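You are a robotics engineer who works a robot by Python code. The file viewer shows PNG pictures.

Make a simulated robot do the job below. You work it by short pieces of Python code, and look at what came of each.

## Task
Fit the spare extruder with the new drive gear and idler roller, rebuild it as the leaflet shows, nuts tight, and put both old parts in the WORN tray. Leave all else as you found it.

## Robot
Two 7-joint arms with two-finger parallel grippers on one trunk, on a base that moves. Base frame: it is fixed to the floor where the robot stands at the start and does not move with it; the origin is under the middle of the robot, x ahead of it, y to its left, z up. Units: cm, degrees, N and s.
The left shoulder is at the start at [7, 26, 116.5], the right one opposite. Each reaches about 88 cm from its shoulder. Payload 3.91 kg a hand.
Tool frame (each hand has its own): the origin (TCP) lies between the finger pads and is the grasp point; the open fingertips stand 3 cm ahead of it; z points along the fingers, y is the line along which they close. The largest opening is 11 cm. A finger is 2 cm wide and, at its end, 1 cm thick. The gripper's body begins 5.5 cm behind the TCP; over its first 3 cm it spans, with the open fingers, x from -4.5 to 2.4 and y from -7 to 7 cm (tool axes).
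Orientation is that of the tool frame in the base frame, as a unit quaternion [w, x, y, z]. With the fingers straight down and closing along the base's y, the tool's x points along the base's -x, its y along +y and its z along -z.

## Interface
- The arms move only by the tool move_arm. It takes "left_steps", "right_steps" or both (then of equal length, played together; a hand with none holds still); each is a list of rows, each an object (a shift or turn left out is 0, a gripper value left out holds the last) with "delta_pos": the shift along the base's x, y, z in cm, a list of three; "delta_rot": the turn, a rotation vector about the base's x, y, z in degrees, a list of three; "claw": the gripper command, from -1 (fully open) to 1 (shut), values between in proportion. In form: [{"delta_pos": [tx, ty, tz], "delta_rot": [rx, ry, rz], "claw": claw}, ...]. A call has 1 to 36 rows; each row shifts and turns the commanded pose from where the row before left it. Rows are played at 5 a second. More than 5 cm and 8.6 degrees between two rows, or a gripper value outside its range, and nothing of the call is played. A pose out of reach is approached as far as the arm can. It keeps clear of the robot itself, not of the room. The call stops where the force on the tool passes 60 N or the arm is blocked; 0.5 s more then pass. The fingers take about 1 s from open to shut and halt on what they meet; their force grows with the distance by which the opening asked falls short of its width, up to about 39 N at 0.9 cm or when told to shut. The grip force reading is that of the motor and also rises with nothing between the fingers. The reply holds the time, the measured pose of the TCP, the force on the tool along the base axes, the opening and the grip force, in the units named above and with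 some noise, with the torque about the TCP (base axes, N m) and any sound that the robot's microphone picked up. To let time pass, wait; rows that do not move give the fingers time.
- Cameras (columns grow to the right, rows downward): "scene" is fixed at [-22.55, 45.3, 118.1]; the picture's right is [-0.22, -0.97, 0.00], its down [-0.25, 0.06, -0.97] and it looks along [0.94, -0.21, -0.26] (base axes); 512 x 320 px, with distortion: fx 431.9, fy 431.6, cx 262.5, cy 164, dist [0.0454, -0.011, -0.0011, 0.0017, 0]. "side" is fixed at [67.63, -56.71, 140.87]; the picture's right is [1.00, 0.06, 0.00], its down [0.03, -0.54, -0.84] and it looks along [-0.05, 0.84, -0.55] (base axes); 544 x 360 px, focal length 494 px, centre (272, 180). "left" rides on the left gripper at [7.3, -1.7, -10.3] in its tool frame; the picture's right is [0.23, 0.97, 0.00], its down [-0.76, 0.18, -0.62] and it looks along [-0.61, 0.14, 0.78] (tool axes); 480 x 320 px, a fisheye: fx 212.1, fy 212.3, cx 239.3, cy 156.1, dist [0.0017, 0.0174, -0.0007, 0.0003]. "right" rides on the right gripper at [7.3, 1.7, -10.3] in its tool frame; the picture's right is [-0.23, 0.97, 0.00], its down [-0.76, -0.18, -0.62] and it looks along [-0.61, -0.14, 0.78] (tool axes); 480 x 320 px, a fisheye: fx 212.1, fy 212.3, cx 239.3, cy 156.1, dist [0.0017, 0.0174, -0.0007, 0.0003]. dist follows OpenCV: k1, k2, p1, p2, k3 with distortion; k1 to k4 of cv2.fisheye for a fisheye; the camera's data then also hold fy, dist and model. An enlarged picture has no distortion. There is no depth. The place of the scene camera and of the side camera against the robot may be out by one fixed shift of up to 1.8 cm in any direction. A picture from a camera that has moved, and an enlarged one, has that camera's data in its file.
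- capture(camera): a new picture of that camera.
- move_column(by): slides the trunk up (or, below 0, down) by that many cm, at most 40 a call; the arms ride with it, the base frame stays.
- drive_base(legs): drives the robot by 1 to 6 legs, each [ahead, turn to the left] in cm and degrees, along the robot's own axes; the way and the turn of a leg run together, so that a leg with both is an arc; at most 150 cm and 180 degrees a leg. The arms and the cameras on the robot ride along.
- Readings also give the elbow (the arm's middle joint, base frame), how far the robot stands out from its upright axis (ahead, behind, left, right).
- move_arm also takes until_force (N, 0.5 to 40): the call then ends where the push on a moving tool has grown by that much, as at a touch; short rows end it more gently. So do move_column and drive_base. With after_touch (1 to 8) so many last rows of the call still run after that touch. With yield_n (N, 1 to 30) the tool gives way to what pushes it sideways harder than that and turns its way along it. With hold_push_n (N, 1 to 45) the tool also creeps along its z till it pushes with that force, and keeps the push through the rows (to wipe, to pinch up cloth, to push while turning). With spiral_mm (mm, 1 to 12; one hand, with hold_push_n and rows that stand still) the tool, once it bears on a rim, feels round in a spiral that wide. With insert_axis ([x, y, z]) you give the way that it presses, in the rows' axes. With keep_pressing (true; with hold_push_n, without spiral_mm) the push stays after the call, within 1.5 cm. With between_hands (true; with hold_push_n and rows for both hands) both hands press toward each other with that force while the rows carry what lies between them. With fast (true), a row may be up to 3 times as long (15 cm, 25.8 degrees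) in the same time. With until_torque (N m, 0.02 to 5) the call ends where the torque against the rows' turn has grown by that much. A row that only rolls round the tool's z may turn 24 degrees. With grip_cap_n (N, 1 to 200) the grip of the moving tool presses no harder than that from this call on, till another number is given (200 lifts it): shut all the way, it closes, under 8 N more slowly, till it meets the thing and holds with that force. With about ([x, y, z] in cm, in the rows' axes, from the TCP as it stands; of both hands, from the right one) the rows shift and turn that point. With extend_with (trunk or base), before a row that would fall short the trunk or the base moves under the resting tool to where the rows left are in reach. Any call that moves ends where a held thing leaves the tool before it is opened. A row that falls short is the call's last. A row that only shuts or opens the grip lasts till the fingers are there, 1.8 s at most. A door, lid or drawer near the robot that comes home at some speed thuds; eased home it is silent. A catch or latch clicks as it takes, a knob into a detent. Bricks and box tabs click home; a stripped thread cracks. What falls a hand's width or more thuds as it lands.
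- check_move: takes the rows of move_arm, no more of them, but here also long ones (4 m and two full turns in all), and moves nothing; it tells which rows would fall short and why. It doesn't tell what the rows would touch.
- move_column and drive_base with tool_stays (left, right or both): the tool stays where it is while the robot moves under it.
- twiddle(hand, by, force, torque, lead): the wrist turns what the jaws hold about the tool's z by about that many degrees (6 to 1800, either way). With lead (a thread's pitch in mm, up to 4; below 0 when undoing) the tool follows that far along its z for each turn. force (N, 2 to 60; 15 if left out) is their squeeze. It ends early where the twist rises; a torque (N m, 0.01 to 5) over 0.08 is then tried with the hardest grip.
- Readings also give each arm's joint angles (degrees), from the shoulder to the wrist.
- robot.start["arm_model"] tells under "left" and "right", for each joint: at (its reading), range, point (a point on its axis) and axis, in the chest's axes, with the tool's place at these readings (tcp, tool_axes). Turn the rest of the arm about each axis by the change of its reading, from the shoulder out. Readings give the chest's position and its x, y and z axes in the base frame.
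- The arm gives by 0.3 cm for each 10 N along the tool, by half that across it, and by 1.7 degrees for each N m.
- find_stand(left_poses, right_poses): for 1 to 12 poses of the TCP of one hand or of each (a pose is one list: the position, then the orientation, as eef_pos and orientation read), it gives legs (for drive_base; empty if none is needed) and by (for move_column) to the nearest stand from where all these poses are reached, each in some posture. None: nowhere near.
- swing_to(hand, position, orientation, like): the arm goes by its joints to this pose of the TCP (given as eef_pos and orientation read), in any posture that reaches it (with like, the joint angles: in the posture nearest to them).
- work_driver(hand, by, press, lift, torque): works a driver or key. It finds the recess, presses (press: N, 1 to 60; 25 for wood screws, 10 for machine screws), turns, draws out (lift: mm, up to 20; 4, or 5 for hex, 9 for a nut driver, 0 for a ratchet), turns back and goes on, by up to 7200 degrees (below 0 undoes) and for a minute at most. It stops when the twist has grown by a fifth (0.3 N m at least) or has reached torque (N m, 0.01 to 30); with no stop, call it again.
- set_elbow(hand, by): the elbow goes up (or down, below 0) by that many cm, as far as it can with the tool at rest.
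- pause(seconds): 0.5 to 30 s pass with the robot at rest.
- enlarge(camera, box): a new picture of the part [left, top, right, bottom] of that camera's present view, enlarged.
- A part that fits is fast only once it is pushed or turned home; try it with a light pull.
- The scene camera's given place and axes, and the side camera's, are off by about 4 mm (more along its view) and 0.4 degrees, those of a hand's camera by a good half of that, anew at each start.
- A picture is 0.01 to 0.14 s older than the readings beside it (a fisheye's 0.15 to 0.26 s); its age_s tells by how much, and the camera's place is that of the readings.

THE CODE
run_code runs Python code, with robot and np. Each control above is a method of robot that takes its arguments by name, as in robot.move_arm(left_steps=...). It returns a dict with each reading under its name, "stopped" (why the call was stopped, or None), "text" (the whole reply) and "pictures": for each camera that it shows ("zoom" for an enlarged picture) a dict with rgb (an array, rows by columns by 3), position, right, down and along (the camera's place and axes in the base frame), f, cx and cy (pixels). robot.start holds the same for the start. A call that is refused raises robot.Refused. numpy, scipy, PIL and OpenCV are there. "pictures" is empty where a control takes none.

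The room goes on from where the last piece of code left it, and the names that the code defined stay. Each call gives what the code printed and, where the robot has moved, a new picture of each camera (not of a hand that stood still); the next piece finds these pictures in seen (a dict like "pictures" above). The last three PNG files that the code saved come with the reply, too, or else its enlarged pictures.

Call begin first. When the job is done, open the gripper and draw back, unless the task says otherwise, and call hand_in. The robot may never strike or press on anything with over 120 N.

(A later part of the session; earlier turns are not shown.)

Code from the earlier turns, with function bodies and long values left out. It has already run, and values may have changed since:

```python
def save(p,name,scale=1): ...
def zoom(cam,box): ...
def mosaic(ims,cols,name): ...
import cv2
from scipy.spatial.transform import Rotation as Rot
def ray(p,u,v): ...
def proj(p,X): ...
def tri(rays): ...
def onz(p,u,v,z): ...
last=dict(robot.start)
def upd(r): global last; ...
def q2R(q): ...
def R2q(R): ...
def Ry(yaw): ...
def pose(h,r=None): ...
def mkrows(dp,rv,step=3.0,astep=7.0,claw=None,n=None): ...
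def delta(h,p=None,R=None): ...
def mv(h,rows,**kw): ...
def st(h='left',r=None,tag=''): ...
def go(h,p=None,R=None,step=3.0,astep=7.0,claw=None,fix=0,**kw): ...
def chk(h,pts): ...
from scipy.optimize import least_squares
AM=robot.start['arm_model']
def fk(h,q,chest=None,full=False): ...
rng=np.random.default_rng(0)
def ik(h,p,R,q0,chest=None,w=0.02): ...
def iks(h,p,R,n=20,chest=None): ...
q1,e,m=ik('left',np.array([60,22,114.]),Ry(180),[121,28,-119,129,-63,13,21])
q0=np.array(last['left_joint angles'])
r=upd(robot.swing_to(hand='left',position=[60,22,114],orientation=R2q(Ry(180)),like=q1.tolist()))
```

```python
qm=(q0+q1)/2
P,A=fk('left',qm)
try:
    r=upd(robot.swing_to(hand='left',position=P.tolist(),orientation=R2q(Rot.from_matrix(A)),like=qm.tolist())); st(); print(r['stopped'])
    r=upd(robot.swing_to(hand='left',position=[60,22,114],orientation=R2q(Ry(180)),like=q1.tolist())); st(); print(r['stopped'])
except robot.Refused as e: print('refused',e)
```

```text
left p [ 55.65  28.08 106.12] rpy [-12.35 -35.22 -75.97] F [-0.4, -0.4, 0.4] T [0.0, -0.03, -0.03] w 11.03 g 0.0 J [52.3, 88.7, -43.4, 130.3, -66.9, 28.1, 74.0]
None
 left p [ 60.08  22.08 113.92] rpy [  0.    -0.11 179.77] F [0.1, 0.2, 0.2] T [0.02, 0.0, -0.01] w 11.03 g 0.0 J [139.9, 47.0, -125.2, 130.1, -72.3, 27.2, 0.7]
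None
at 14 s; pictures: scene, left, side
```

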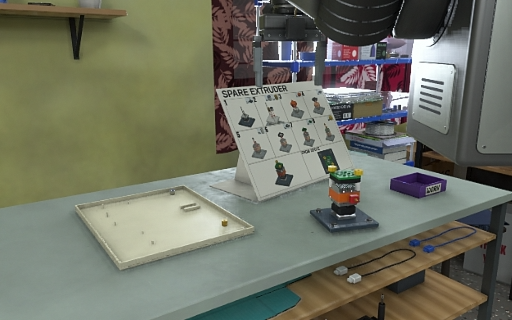

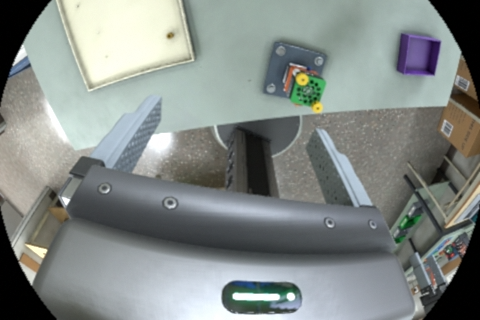

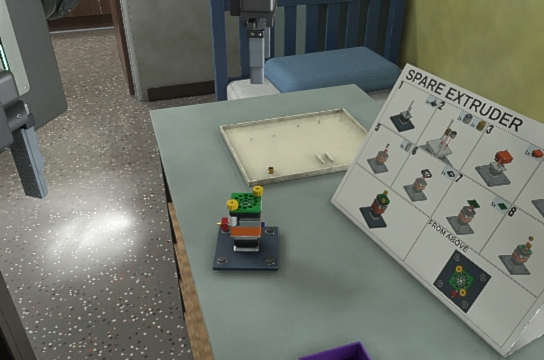

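```python
r=upd(robot.move_column(by=-4))
def look(cam,X,size=80):
    c=robot.capture(camera=cam)['pictures'][cam]
    u,v=proj(c,X)[0]; H,W=c['rgb'].shape[:2]
    w=size; h=size if cam in('left','right') else size*H/W
    l=int(round(np.clip(u-w/2,0,W-w))); t=int(round(np.clip(v-h/2,0,H-h)))
    z=zoom(cam,[l,t,l+int(w),t+int(h)])
    z['cam']=cam
    if cam in('left','right'): z['tcp']=pose(cam)
    return z
def settle(t=0.5): return upd(robot.pause(seconds=t))
chk('left',[([58.8,9.3,102],Ry(180)),([58.8,9.3,102],Ry(90)),([58.8,9.3,102],Ry(30)),([58.8,9.3,102],Ry(170)),([58.8,9.3,102],Ry(300))])
go('left',[58.8,9.3,103],Ry(180)); settle(); st()
z=look('left',[58.8,9.3,93],110); print(z['rgb'].shape,{k:v for k,v in z.items() if k!='rgb'}); save(z,'a.png',2)
```

```text
every row is in reach
 left p [ 58.81   9.41 103.01] rpy [  -0.11    0.34 -179.66] F [-0.2, -0.6, 0.3] T [0.0, 0.0, 0.0] w 11.03 g 0.0 J [124.3, 27.7, -119.6, 128.7, -62.1, 15.8, 21.2]
(480, 480, 3) {'position': array([ 66.09,  11.22, 113.48]), 'right': array([ 0.23, -0.97,  0.  ]), 'down': array([-0.76, -0.18,  0.62]), 'along': array([-0.6 , -0.15, -0.78]), 'f': 790.7, 'cx': 232.3, 'cy': 525.0, 'age_s': 0.227, 'cam': 'left', 'tcp': (array([ 58.81,   9.41, 103.01]), Rotation.from_matrix(array([[ 1.  ,  0.01,  0.01],
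                            [ 0.01, -1.  ,  0.  ],
                            [ 0.01, -0.  , -1.  ]])))}
at 17 s; pictures: scene, right, left, side, a.png
```

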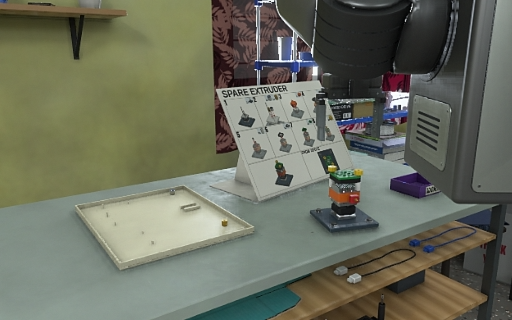

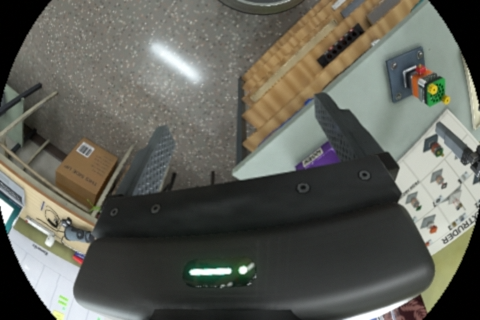

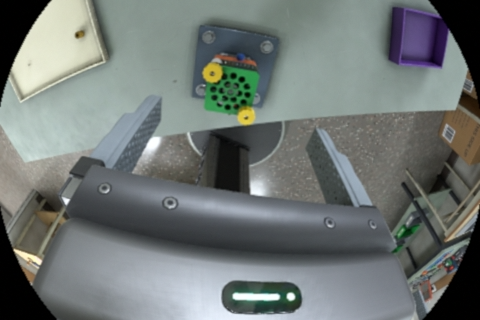

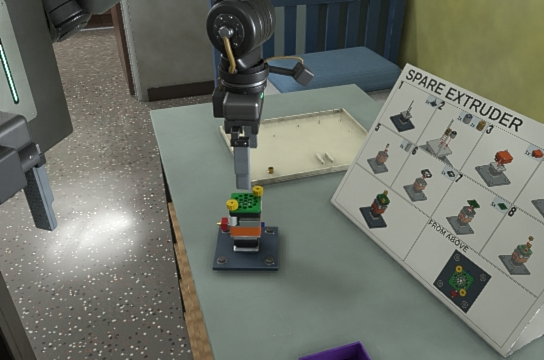

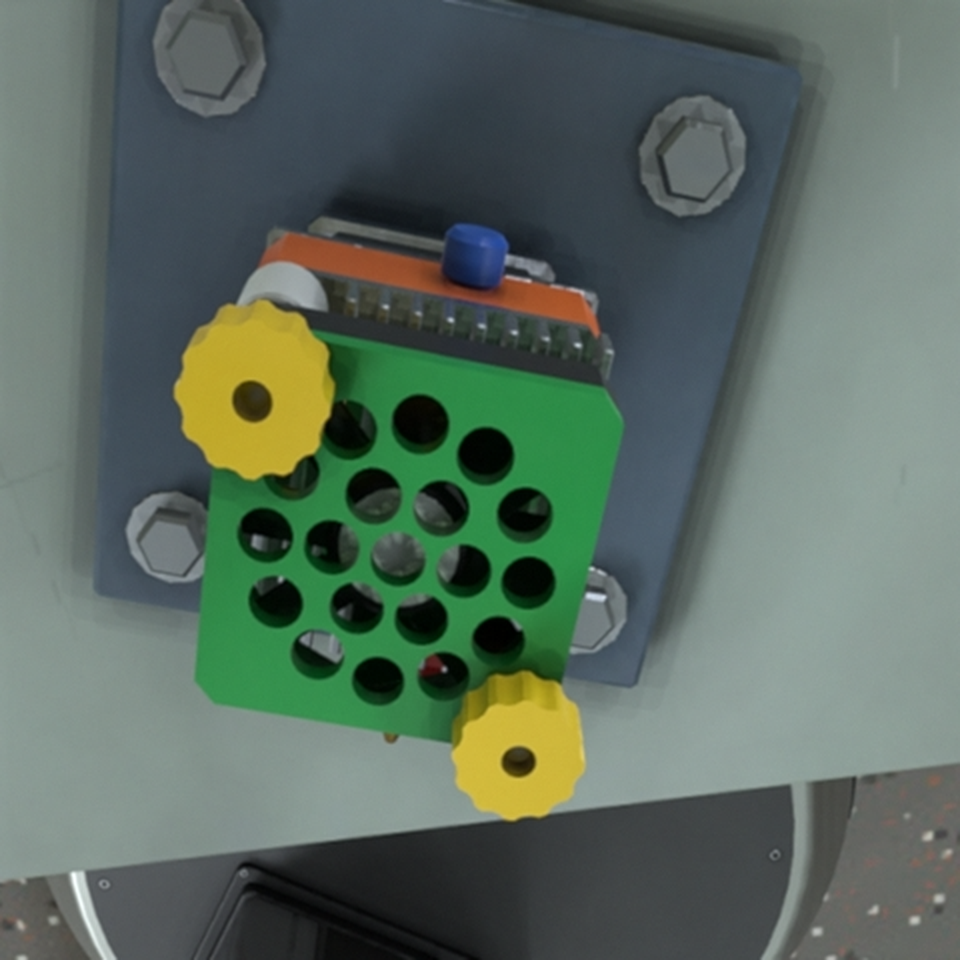

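```python
V=[]
C0=np.array([58.8,9.3,93.5])
def view(p,R,size=110):
    r=go('left',p,R,step=3,astep=8); settle(0.7)
    z=look('left',C0,size); V.append(z); return z
def Rt(yaw,ax=0,ay=0): return Rot.from_rotvec([ax,ay,0],degrees=True)*Ry(yaw)
seq=[([58.8,9.3,101],Rt(180)),([58.8,9.3,101],Rt(130)),([58.8,9.3,101],Rt(85)),([58.8,9.3,101],Rt(30)),([58.8,9.3,106],Rt(90)),
     ([58.8,11.3,103],Rt(180,-15,0)),([58.8,7.3,103],Rt(180,15,0)),([61,9.3,103],Rt(180,0,20)),([56,9.3,103],Rt(180,0,-8)),
     ([58.8,9.3,101],Rt(225)),([58.8,9.3,101],Rt(270)),([58.8,9.3,101],Rt(310)),([58.8,9.3,106],Rt(250)),([58.8,9.3,103],Rt(180))]
r=chk('left',seq[:9])
if 'every row' in r['text']:
    for p,R in seq:
        view(p,R); st()
    mosaic([v['rgb'][::2,::2] for v in V],5,'a.png')
```

```text
every row is in reach
 left p [ 58.69   9.21 101.12] rpy [ -0.11  -0.23 179.89] F [-0.8, 0.0, 0.5] T [0.05, 0.0, -0.01] w 11.03 g 0.1 J [121.5, 27.2, -120.3, 128.5, -61.7, 13.2, 20.7]
 left p [ 58.88   9.35 100.94] rpy [ -0.01  -0.26 129.95] F [0.2, -0.5, -0.6] T [0.0, 0.0, -0.03] w 11.03 g 0.1 J [122.1, 26.9, -121.6, 128.2, -60.5, 13.2, -29.6]
 left p [ 58.93   9.16 100.86] rpy [ 0.49  0.02 85.06] F [0.3, -0.7, -0.2] T [0.03, -0.05, 0.03] w 11.03 g 0.0 J [122.1, 26.8, -121.8, 128.1, -60.1, 13.3, -74.6]
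 left p [ 58.77   9.34 101.07] rpy [-0.05  0.25 30.02] F [0.3, 0.7, 0.8] T [0.0, -0.01, 0.02] w 11.03 g 0.1 J [123.3, 26.8, -122.8, 128.7, -58.9, 13.4, -129.4]
 left p [ 58.87   9.29 105.9 ] rpy [-0.16 -0.16 89.92] F [-0.3, 0.0, 0.0] T [0.0, -0.02, 0.04] w 11.03 g 0.0 J [129.1, 27.6, -119.7, 128.1, -61.5, 20.9, -69.6]
 left p [ 58.58  11.32 103.24] rpy [  14.82    0.07 -179.64] F [0.4, -0.4, -0.1] T [-0.02, 0.01, 0.06] w 11.03 g 0.1 J [124.1, 43.1, -119.6, 133.8, -54.7, 10.7, 13.9]
 left p [ 58.79   7.2  102.78] rpy [-14.82  -0.13 179.9 ] F [0.0, 0.4, -0.3] T [0.0, 0.03, -0.01] w 11.03 g 0.1 J [124.4, 12.6, -121.6, 120.7, -68.1, 24.3, 22.7]
 left p [ 60.95   9.35 102.95] rpy [  0.04 -19.81 179.76] F [0.6, -0.5, -0.1] T [-0.02, -0.01, 0.0] w 11.03 g 0.0 J [120.9, 27.0, -124.2, 109.9, -61.8, 39.2, 3.4]
 left p [ 56.06   9.57 103.03] rpy [   0.      8.02 -180.  ] F [-0.4, -0.6, 0.2] T [0.01, 0.0, 0.02] w 11.03 g 0.1 J [127.1, 24.4, -119.1, 139.6, -61.6, 6.4, 33.3]
 left p [ 58.83   9.25 100.96] rpy [  -0.11    0.04 -134.82] F [0.9, -0.1, 0.3] T [-0.02, 0.02, 0.0] w 11.03 g 0.0 J [122.0, 26.8, -121.3, 128.5, -60.7, 13.0, 66.0]
 left p [ 58.75   9.23 101.09] rpy [ -0.08  -0.08 -90.16] F [0.9, -0.4, 0.4] T [-0.01, -0.04, -0.01] w 11.03 g 0.0 J [122.2, 27.2, -121.1, 128.8, -60.7, 13.0, 110.7]
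 left p [ 58.79   9.43 101.02] rpy [  0.05  -0.1  -50.05] F [0.2, 0.8, -0.5] T [0.03, 0.0, 0.04] w 11.03 g 0.1 J [121.6, 27.6, -120.3, 128.7, -61.7, 12.9, 150.6]
 left p [ 58.77   9.24 105.91] rpy [  -0.04   -0.25 -110.04] F [0.2, -0.1, -0.3] T [-0.01, 0.02, 0.02] w 11.03 g 0.1 J [128.5, 28.1, -118.7, 128.1, -62.2, 21.0, 90.4]
 left p [ 58.82   9.09 103.11] rpy [   0.23    0.23 -179.88] F [0.2, 0.7, 0.4] T [0.03, 0.02, -0.02] w 11.03 g 0.0 J [125.4, 27.2, -121.0, 128.8, -60.2, 15.9, 21.1]
at 53 s; pictures: scene, side, a.png
```

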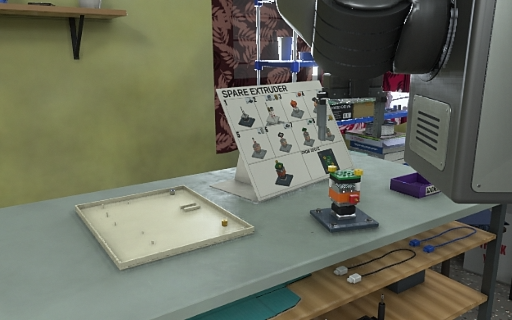

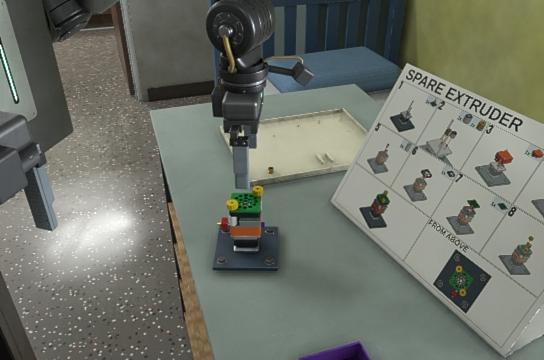

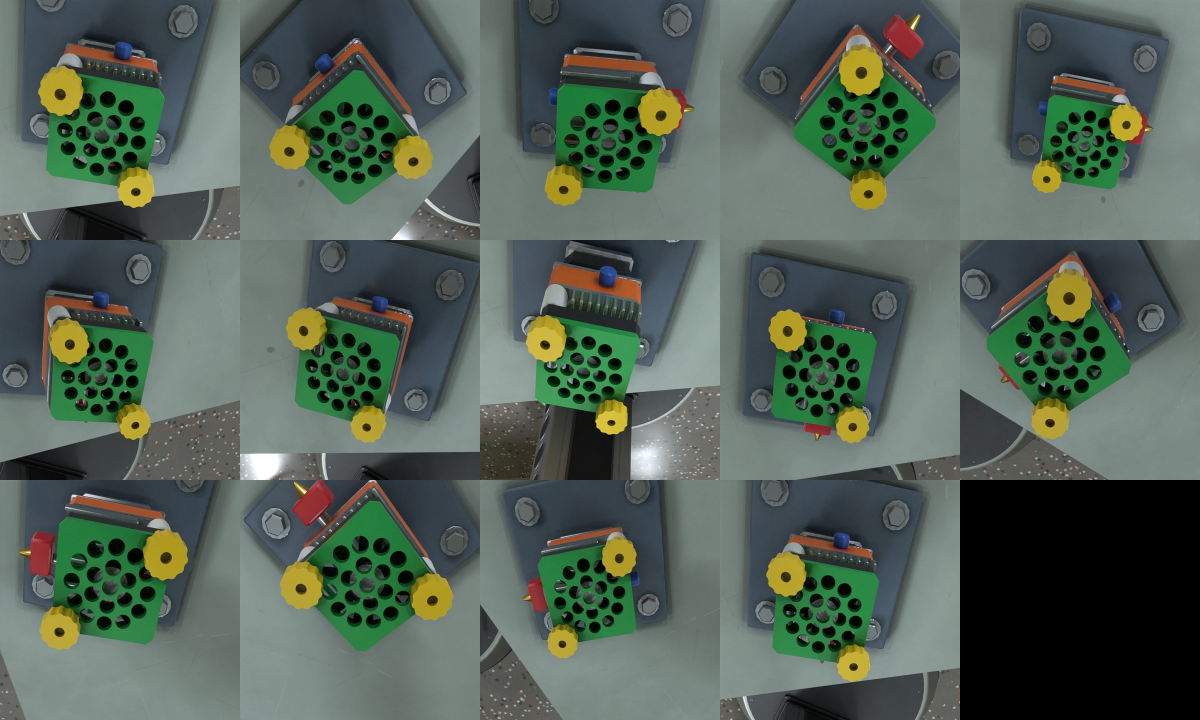

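```python
from scipy import ndimage as ndi
def holes(mask,amin,amax):
    fill=ndi.binary_fill_holes(mask); lab,n=ndi.label(fill&~mask); out=[]
    for i in range(1,n+1):
        m=(lab==i); a=m.sum()
        if amin<=a<=amax:
            c=cv2.findContours(m.astype(np.uint8),cv2.RETR_EXTERNAL,cv2.CHAIN_APPROX_NONE)[0][0]
            hull=cv2.contourArea(cv2.convexHull(c)); 
            if cv2.contourArea(c)/max(hull,1)>0.9:
                yy,xx=np.nonzero(m); out.append((xx.mean(),yy.mean(),a))
    return out
def nutholes(z):
    im=z['rgb'].astype(float); R_,G_,B_=im[...,0],im[...,1],im[...,2]
    y=(R_>120)&(G_>100)&(B_<0.55*G_)&(R_>G_)
    lab,n=ndi.label(y); out=[]
    for i in range(1,n+1):
        m=lab==i
        if m.sum()<1000: continue
        top=np.percentile(R_[m],70); f=ndi.binary_fill_holes(m)
        hs=holes(f&(R_>0.75*top),60,900)
        if hs: out.append(max(hs,key=lambda h:h[2]))
    return out
def guardholes(z):
    im=z['rgb'].astype(float); R_,G_,B_=im[...,0],im[...,1],im[...,2]
    ex=G_-(R_+B_)/2
    g=(ex>40)&(G_>R_*1.3); top=np.median(ex[g])
    return holes((ex>0.6*top)&(G_>R_*1.3),200,1500)
obs=[]
NA=np.array([56.9,7.3,94.]);NB=np.array([60.8,11.4,94.])
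for k,z in enumerate(V):
    for u,v,a in nutholes(z):
        X=onz(z,u,v,94); j=0 if np.linalg.norm(X-NA)<np.linalg.norm(X-NB) else 1
        obs.append((k,j,u,v))
def corr(z,x):
    B=np.stack([z['right'],z['down'],z['along']],1)
    U,_,Wt=np.linalg.svd(B);B=U@Wt
    B2=B@Rot.from_rotvec(x[3:6],degrees=True).as_matrix()
    o=dict(z); o['position']=np.array(z['position'])+B@x[:3]; o['right'],o['down'],o['along']=B2.T
    return o
def ba(obs,X0,x0=np.zeros(6),views=None):
    views=views or V
    def f(x):
        cams=[corr(z,x[:6]) for z in views]; X=x[6:].reshape(-1,3)
        return np.r_[np.concatenate([proj(cams[k],X[j])[0]-[u,v] for k,j,u,v in obs]),x[:3]/0.3*.5,x[3:6]/0.3*.5]
    s=least_squares(f,np.r_[x0,np.ravel(X0)],loss='soft_l1'); return s
s=ba(obs,[NA,NB]); print(len(obs),s.x,np.sqrt(np.mean(s.fun[:-6]**2)))
print(s.fun[:-6].reshape(-1,4))
```

```text
28 [-0.07 -0.08  0.91  0.24  0.42 -0.21 56.46  8.05 94.32 60.04 12.08 94.31] 2.0452976533155063
[[-3.2  -2.84 -2.96 -1.63]
 [ 2.53 -0.51  3.03  0.01]
 [ 0.79  0.17  0.79  0.24]
 [-6.76 -0.69 -5.49  0.39]
 [-0.11  1.46  1.34  0.52]
 [ 2.52 -1.14  0.75 -2.24]
 [ 2.12 -0.03  1.22 -0.48]
 [-2.45  0.26 -2.38  0.51]
 [-0.19  2.02 -0.09  1.23]
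 [-1.89  4.07 -1.57  4.17]
 [ 1.86 -1.49  0.96 -0.17]
 [ 0.24  2.01  0.48  1.76]
 [-2.95 -0.18 -1.86 -1.33]
 [ 0.56 -0.74 -0.28 -0.86]]
at 53 s; pictures: none, as the robot has not moved
```

```python
def nutpos(z,zz=94.3):
    P=sorted([onz(z,u,v,zz) for u,v,a in nutholes(z)],key=lambda p:p[1]); return np.array(P)[:,:2].ravel()
np.set_printoptions(precision=3,suppress=True,linewidth=170)
def probe(tag):
    z=look('left',C0,110); p,R=pose('left'); e=(R*Ry(180).inv()).as_rotvec(degrees=True)
    print(tag,p,e.round(2),'cam',z['position'],'nuts',nutpos(z),last['left_joint angles'])
for i in range(3):
    settle(1.0); probe('rest')
for d in [[1,0,0],[-1,0,0],[-1,0,0],[1,0,0],[0,1,0],[0,-1,0],[0,-1,0],[0,1,0],[0,0,1],[0,0,-1],[.05,0,0],[.05,0,0],[.05,0,0],[-.05,0,0],[-.05,0,0],[-.05,0,0]]:
    mv('left',[{'delta_pos':d}]); settle(1.0); probe(str(d))
```

```text
rest [ 58.82   9.09 103.11] [-0.23 -0.23  0.11] cam [ 66.02  11.05 113.49] nuts [56.44   8.078 60.214 12.273] [125.4, 27.2, -121.0, 128.8, -60.2, 15.9, 21.1]
rest [ 58.82   9.09 103.11] [-0.23 -0.23  0.11] cam [ 66.02  11.05 113.49] nuts [56.438  8.08  60.213 12.275] [125.4, 27.2, -121.0, 128.8, -60.2, 15.9, 21.1]
rest [ 58.82   9.09 103.11] [-0.23 -0.23  0.11] cam [ 66.01  11.05 113.49] nuts [56.429  8.077 60.205 12.273] [125.4, 27.2, -121.0, 128.8, -60.2, 15.9, 21.1]
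[1, 0, 0] [ 59.73   9.38 103.16] [-0.23 -0.23  0.11] cam [ 67.02  11.16 113.63] nuts [56.37   8.039 60.177 12.263] [125.1, 27.6, -121.5, 126.9, -60.6, 16.4, 18.9]
[-1, 0, 0] [ 58.7    9.29 103.1 ] [-0.23 -0.23  0.11] cam [ 65.96  11.04 113.47] nuts [56.407  7.953 60.186 12.158] [125.2, 27.5, -120.8, 129.0, -60.5, 15.8, 21.2]
[-1, 0, 0] [ 57.74   9.14 103.12] [-0.23 -0.23  0.11] cam [ 65.06  11.16 113.5 ] nuts [56.463  8.134 60.242 12.323] [125.4, 27.3, -120.1, 130.9, -60.4, 15.4, 23.3]
[1, 0, 0] [ 58.75   9.17 103.1 ] [-0.23 -0.23  0.11] cam [ 65.93  11.13 113.57] nuts [56.345  8.087 60.138 12.285] [125.9, 27.2, -121.7, 129.0, -59.6, 16.0, 21.2]
[0, 1, 0] [ 58.72  10.35 103.19] [-0.23 -0.23  0.11] cam [ 65.92  12.12 113.59] nuts [56.32   8.065 60.122 12.271] [126.2, 28.7, -122.2, 129.8, -60.0, 15.7, 20.3]
[0, -1, 0] [ 58.79   9.13 103.04] [-0.23 -0.23  0.11] cam [ 66.05  11.05 113.57] nuts [56.448  7.993 60.236 12.21 ] [125.6, 27.3, -121.5, 128.9, -59.9, 15.9, 21.1]
[0, -1, 0] [ 58.77   8.12 103.13] [-0.23 -0.23  0.11] cam [ 66.07  10.13 113.52] nuts [56.47   8.184 60.23  12.373] [125.2, 25.7, -120.7, 127.8, -59.8, 16.3, 21.8]
[0, 1, 0] [ 58.64   9.2  103.2 ] [-0.23 -0.23  0.  ] cam [ 65.99  11.02 113.43] nuts [56.445  8.083 60.212 12.266] [125.5, 27.1, -121.1, 128.8, -60.1, 16.0, 21.2]
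[0, 0, 1] [ 58.75   9.12 104.12] [-0.23 -0.23  0.  ] cam [ 66.01  11.1  114.59] nuts [56.375  8.198 60.171 12.407] [126.7, 27.4, -120.5, 128.7, -60.6, 17.6, 21.1]
[0, 0, -1] [ 58.82   9.19 103.13] [-0.23 -0.23  0.  ] cam [ 66.03  11.28 113.64] nuts [56.418  8.235 60.217 12.444] [125.4, 27.4, -120.9, 128.9, -60.4, 16.1, 21.1]
[0.05, 0, 0] [ 58.9    9.16 103.05] [-0.34 -0.23  0.  ] cam [ 66.18  11.05 113.53] nuts [56.487  8.062 60.266 12.246] [125.3, 27.4, -120.9, 128.6, -60.5, 16.1, 20.9]
[0.05, 0, 0] [ 58.9    9.16 103.05] [-0.34 -0.23  0.  ] cam [ 66.19  11.05 113.53] nuts [56.497  8.057 60.275 12.243] [125.3, 27.4, -120.9, 128.6, -60.5, 16.1, 20.9]
[0.05, 0, 0] [ 58.9    9.16 103.05] [-0.34 -0.23  0.  ] cam [ 66.19  11.05 113.53] nuts [56.498  8.058 60.276 12.243] [125.3, 27.4, -120.9, 128.6, -60.5, 16.1, 20.9]
[-0.05, 0, 0] [ 58.9    9.16 103.05] [-0.34 -0.23  0.  ] cam [ 66.19  11.05 113.53] nuts [56.499  8.059 60.275 12.245] [125.3, 27.4, -120.9, 128.6, -60.5, 16.1, 20.9]
[-0.05, 0, 0] [ 58.9    9.16 103.05] [-0.34 -0.23  0.  ] cam [ 66.19  11.05 113.53] nuts [56.499  8.058 60.276 12.243] [125.3, 27.4, -120.9, 128.6, -60.5, 16.1, 20.9]
[-0.05, 0, 0] [ 58.63   9.26 103.17] [-0.34 -0.23  0.  ] cam [ 66.22  11.09 113.45] nuts [56.626  8.109 60.388 12.276] [125.3, 27.4, -120.9, 128.8, -60.5, 16.0, 21.0]
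at 80 s; pictures: scene, side, 182_zoom.png, 186_zoom.png, 190_zoom.png
```

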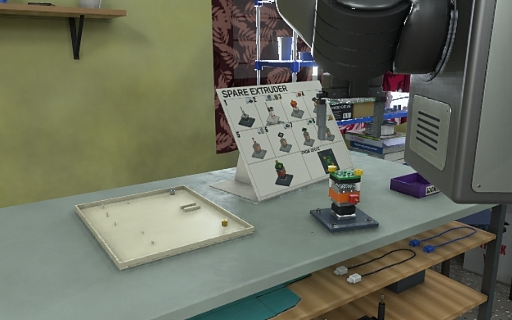

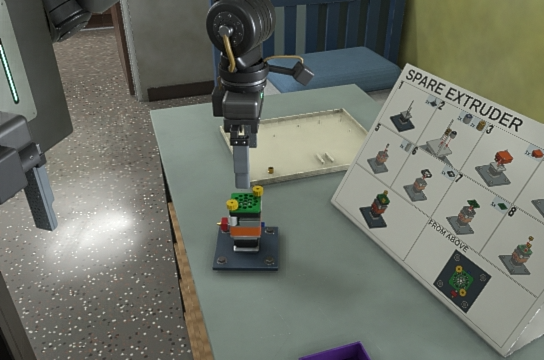

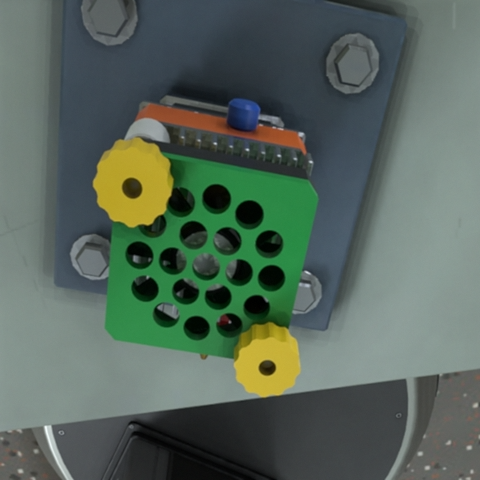

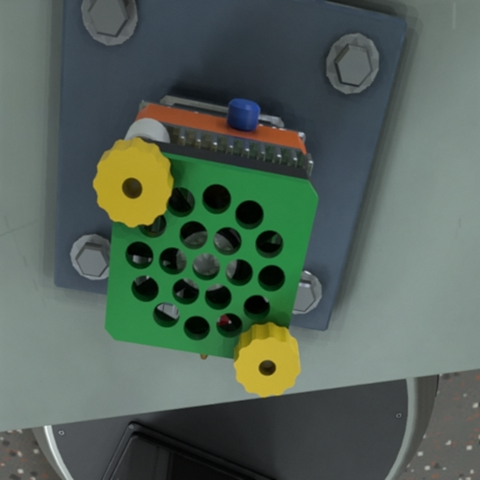

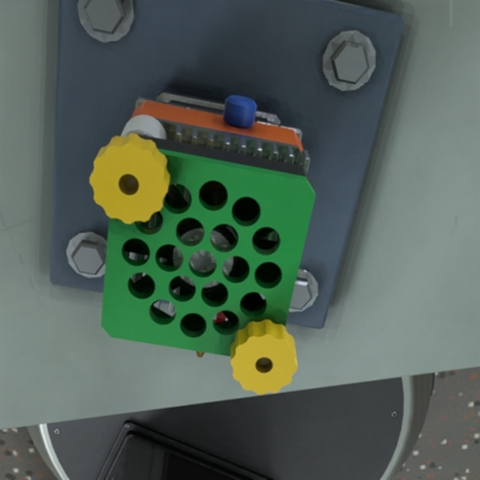

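```python
x0=np.zeros(6)
ref=V[0]; 
def planepts(z,hs,zz): return np.array([onz(z,u,v,zz) for u,v,a in hs])
def nutsorted(z):
    h=nutholes(z); P=planepts(z,h,94.3); o=np.argsort(P[:,1]); return [h[i] for i in o],P[o]
h0,P0=nutsorted(ref); G0=planepts(ref,guardholes(ref),93.4); print(len(G0))
obs=[]
for k,z in enumerate(V):
    h,P=nutsorted(z); off=(P0-P).mean(0)
    for j in range(2): obs.append((k,j,h[j][0],h[j][1]))
    gh=guardholes(z); G=planepts(z,gh,93.4)+off
    for it in range(3):
        D=np.linalg.norm(G[:,None]-G0[None],axis=2); j=D.argmin(1); ok=D.min(1)<0.35
        G=G+np.median(G0[j[ok]]-G[ok],0)
    D=np.linalg.norm(G[:,None]-G0[None],axis=2); j=D.argmin(1); ok=D.min(1)<0.15
    for i in np.nonzero(ok)[0]: obs.append((k,2+j[i],gh[i][0],gh[i][1]))
O=np.array(obs); print(len(O))
X0=np.r_[P0,G0]; nV=len(V)
def camB(z):
    B=np.stack([z['right'],z['down'],z['along']],1); U,_,Wt=np.linalg.svd(B); return U@Wt
Bs=np.array([camB(z) for z in V]); Ps=np.array([z['position'] for z in V]); Ks=np.array([[z['f'],z['cx'],z['cy']] for z in V])
ki=O[:,0].astype(int); ji=O[:,1].astype(int)
def f(x,sr=0.1):
    he=x[:6]; pv=x[6:6+6*nV].reshape(-1,6); X=x[6+6*nV:].reshape(-1,3)
    B=Rot.from_rotvec(pv[:,3:],degrees=True).as_matrix()@Bs@Rot.from_rotvec(he[3:],degrees=True).as_matrix()
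    P=Ps+Bs@he[:3]+pv[:,:3]
    c=np.einsum('nij,ni->nj',B[ki],X[ji]-P[ki])
    uv=Ks[ki,1:]+Ks[ki,:1]*c[:,:2]/c[:,2:]
    return np.r_[((uv-O[:,2:])/0.3).ravel(),(pv[:,:3]/0.07).ravel(),(pv[:,3:]/sr).ravel(),he[:3]/0.3,he[3:]/0.3]
for sr in(0.03,0.1,0.2):
    s=least_squares(f,np.r_[np.zeros(6+6*nV),X0.ravel()],loss='soft_l1',args=(sr,))
    cov=np.linalg.inv(s.jac.T@s.jac)
    print(sr,'he',s.x[:6],'sd',np.sqrt(np.diag(cov))[:6],'rms px',np.sqrt(np.mean(s.fun[:2*len(O)]**2))*.3,'pv sd',s.x[6:6+6*nV].reshape(-1,6).std(0))
    X=s.x[6+6*nV:].reshape(-1,3); print(X[:2],np.linalg.norm(X[0]-X[1]),X[2:,2].mean(),X[2:,2].std())
```

```text
15
236
0.03 he [ 0.024  0.023  0.115 -0.054 -0.022  0.128] sd [0.047 0.111 0.2   0.085 0.169 0.203] rms px 0.1463306234270309 pv sd [0.043 0.054 0.047 0.003 0.003 0.006]
[[56.345  8.02  94.223]
 [60.136 12.21  94.23 ]] 5.65055808904997 93.0033524429379 0.010743470844492755
0.1 he [ 0.023  0.029  0.104 -0.05  -0.03   0.142] sd [0.048 0.111 0.2   0.092 0.177 0.212] rms px 0.14207339106223674 pv sd [0.036 0.049 0.044 0.026 0.033 0.03 ]
[[56.345  8.023 94.228]
 [60.138 12.213 94.232]] 5.652158730094747 93.00646896566973 0.010724701855440437
0.2 he [ 0.019  0.033  0.091 -0.039 -0.032  0.153] sd [0.049 0.112 0.202 0.106 0.189 0.227] rms px 0.1397887966910045 pv sd [0.029 0.042 0.041 0.06  0.077 0.043]
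[[56.347  8.026 94.226]
 [60.144 12.218 94.229]] 5.655570883357352 93.00265757303747 0.010708447754614655
at 80 s; pictures: none, as the robot has not moved
```

```python
s=least_squares(f,np.r_[np.zeros(6+6*nV),X0.ravel()],loss='soft_l1',args=(0.1,))
HE=s.x[:6].copy(); XG=s.x[6+6*nV:].reshape(-1,3).copy(); NA,NB=XG[0].copy(),XG[1].copy(); PV=s.x[6:6+6*nV].reshape(-1,6).copy()
# nominal camera in tool frame (mean over views)
tc_=np.array([z['tcp'][1].inv().apply(z['position']-z['tcp'][0]) for z in V]); print(tc_.mean(0),tc_.std(0))
Rc_=Rot.from_matrix([z['tcp'][1].inv().as_matrix()@camB(z) for z in V]); RC=Rc_.mean(); print(RC.as_matrix().T,(Rc_*RC.inv()).as_rotvec(degrees=True).std(0))
def w2c(w): return float(np.clip(1-2*w/11.0,-1,1))
def grip(h,w,n=1,**kw):
    r=mv(h,[{'claw':w2c(w)}]+[{}]*n,**kw); return r
go('left',[62,22,100],Ry(180))
def toolcam(z,t=None,he=None):
    he=HE if he is None else he
    o=dict(z); B=RC.as_matrix(); o['position']=np.array([7.3,-1.7,-10.3]) if t is None else t; o['right'],o['down'],o['along']=B.T
    return corr(o,he)
FV=[];ims=[]
for w in(8,5,2):
    grip('left',w,2); settle(); W=last['left_width']; print(W)
    c=robot.capture(camera='left')['pictures']['left']
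    for sg in(-1,1):
        u,v=proj(toolcam(c),[0,sg*W/2,2.6])[0]
        z=zoom('left',[u-30,v-30,u+30,v+30]); FV.append((z,W,sg))
        im=z['rgb'].copy()
        for a in proj(toolcam(z),[[1,sg*W/2,3],[-1,sg*W/2,3]]): cv2.circle(im,(int(round(a[0])),int(round(a[1]))),3,(255,0,0),1)
        ims.append(im)
mosaic(ims,2,'a.png')
```

```text
[  7.289  -1.725 -10.398] [0.079 0.095 0.055]
[[ 0.227  0.974 -0.001]
 [-0.762  0.177 -0.623]
 [-0.607  0.142  0.782]] [0.094 0.047 0.077]
7.99
5.01
2.0
at 87 s; pictures: scene, left, side, a.png
```

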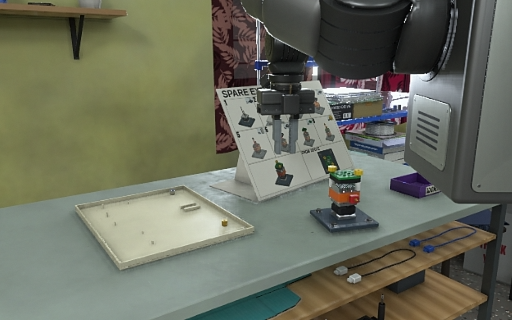

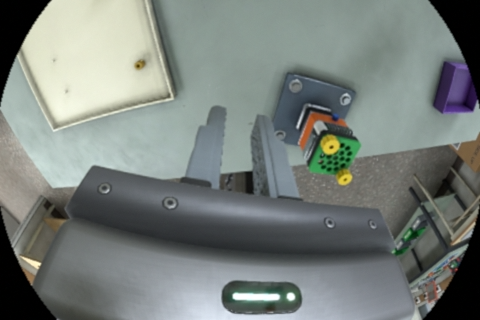

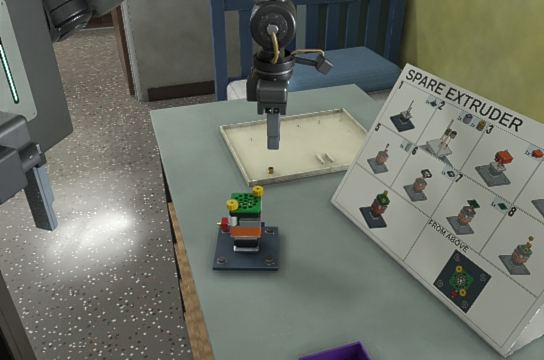

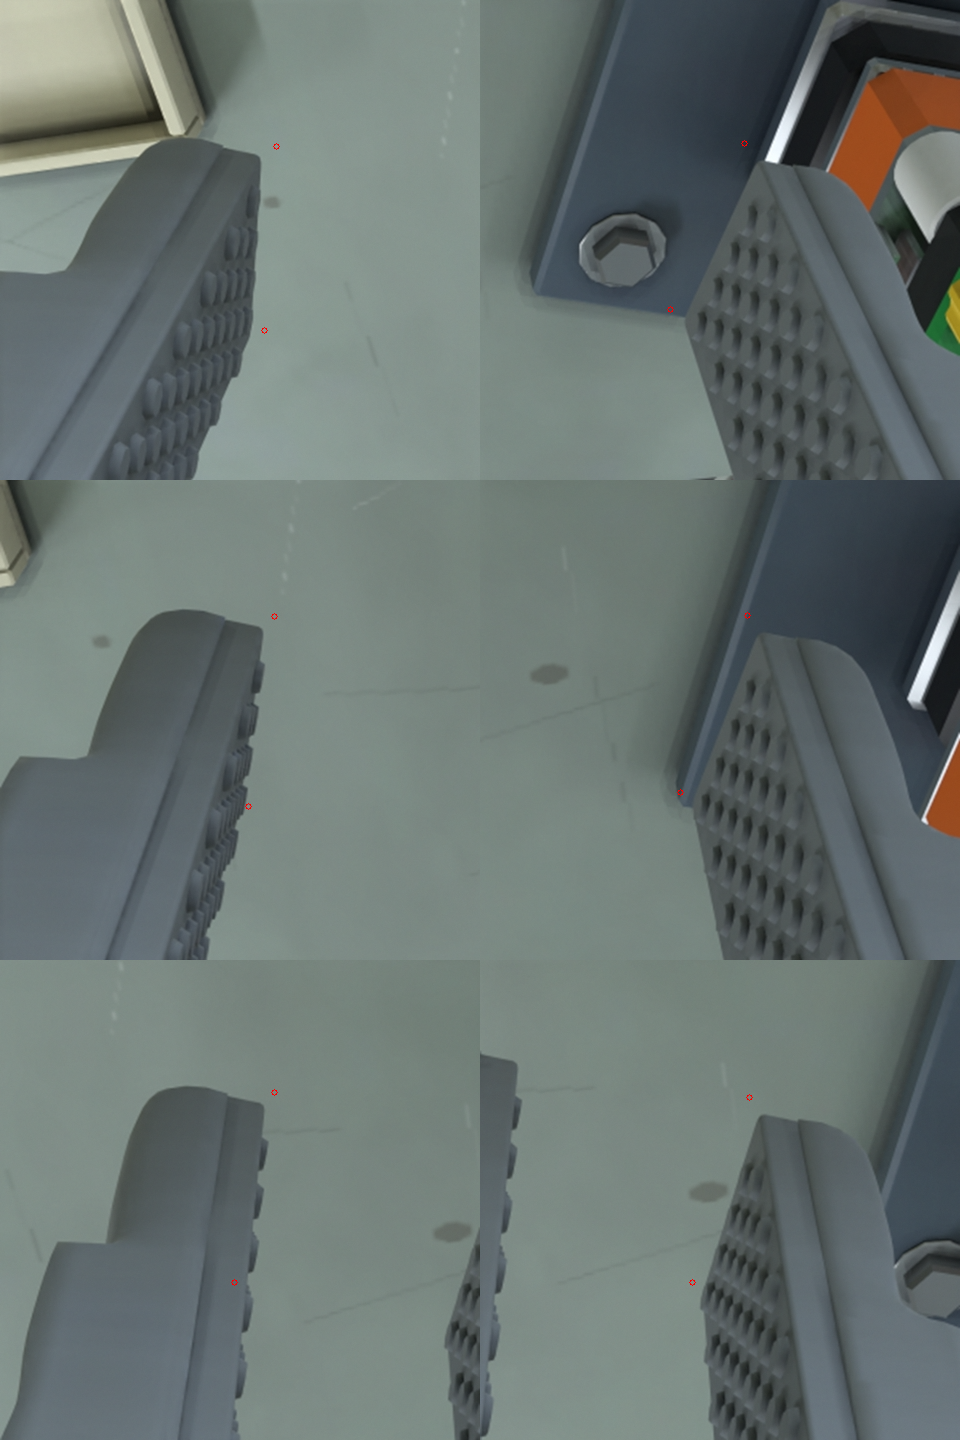

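```python
TC=np.array([7.3,-1.72,-10.37])
cs=[(0,0,261,157),(0,1,251,335),(1,0,281,161),(1,1,205,322),(2,0,263,147),(3,0,281,153),(3,1,214,328),(4,0,265,143),(5,0,282,155),(5,1,221,340)]
def g(x):
    out=[]
    for k,j,u,v in cs:
        z,W,sg=FV[k]; out+=list(proj(toolcam(z,TC),[x[j],x[2]+sg*(W/2+x[3]),x[4]])[0]-[u,v])
    return out
s2=least_squares(g,[1,-1,0,0,3]); print(s2.x,np.round(s2.fun,1))
# rectified views of the stack from the calibrated pictures
def vcam(k):
    z=corr(V[k],HE); Rr=Rot.from_rotvec(PV[k,3:],degrees=True)
    z['position']=z['position']+PV[k,:3]
    for a in('right','down','along'): z[a]=Rr.apply(z[a])
    return z
def rect(z,c,zz,half,res=0.02):
    n=int(2*half/res); a=(np.arange(n)-(n-1)/2)*res
    Xg,Yg=np.meshgrid(c[0]-a,c[1]-a,indexing='ij')  # up=+x, left=+y
    uv=proj(z,np.stack([Xg.ravel(),Yg.ravel(),np.full(n*n,zz)],1)).astype(np.float32).reshape(n,n,2)
    return cv2.remap(z['rgb'],uv[...,0],uv[...,1],cv2.INTER_CUBIC)
CE=(NA+NB)/2
mosaic([rect(vcam(0),CE,94.23,4.5,.018),rect(vcam(0),CE,93,4.5,.018),zoom('side',[210,180,290,260])['rgb'],zoom('scene',[310,162,380,232])['rgb']],2,'a.png')
for k in(3,9,7): save(V[k],f'v{k}.png',2)
```

```text
[ 1.017 -0.939 -0.012  0.077  2.615] [ 0.  -0.4 -0.9  4.1 -0.4 -1.1 -0.1  1.2 -0.7  1.1  0.7 -0.7 -0.3 -1.1  0.2  1.7 -1.1 -1.1  2.4 -3.6]
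at 87 s; pictures: v3.png, v9.png, v7.png
```

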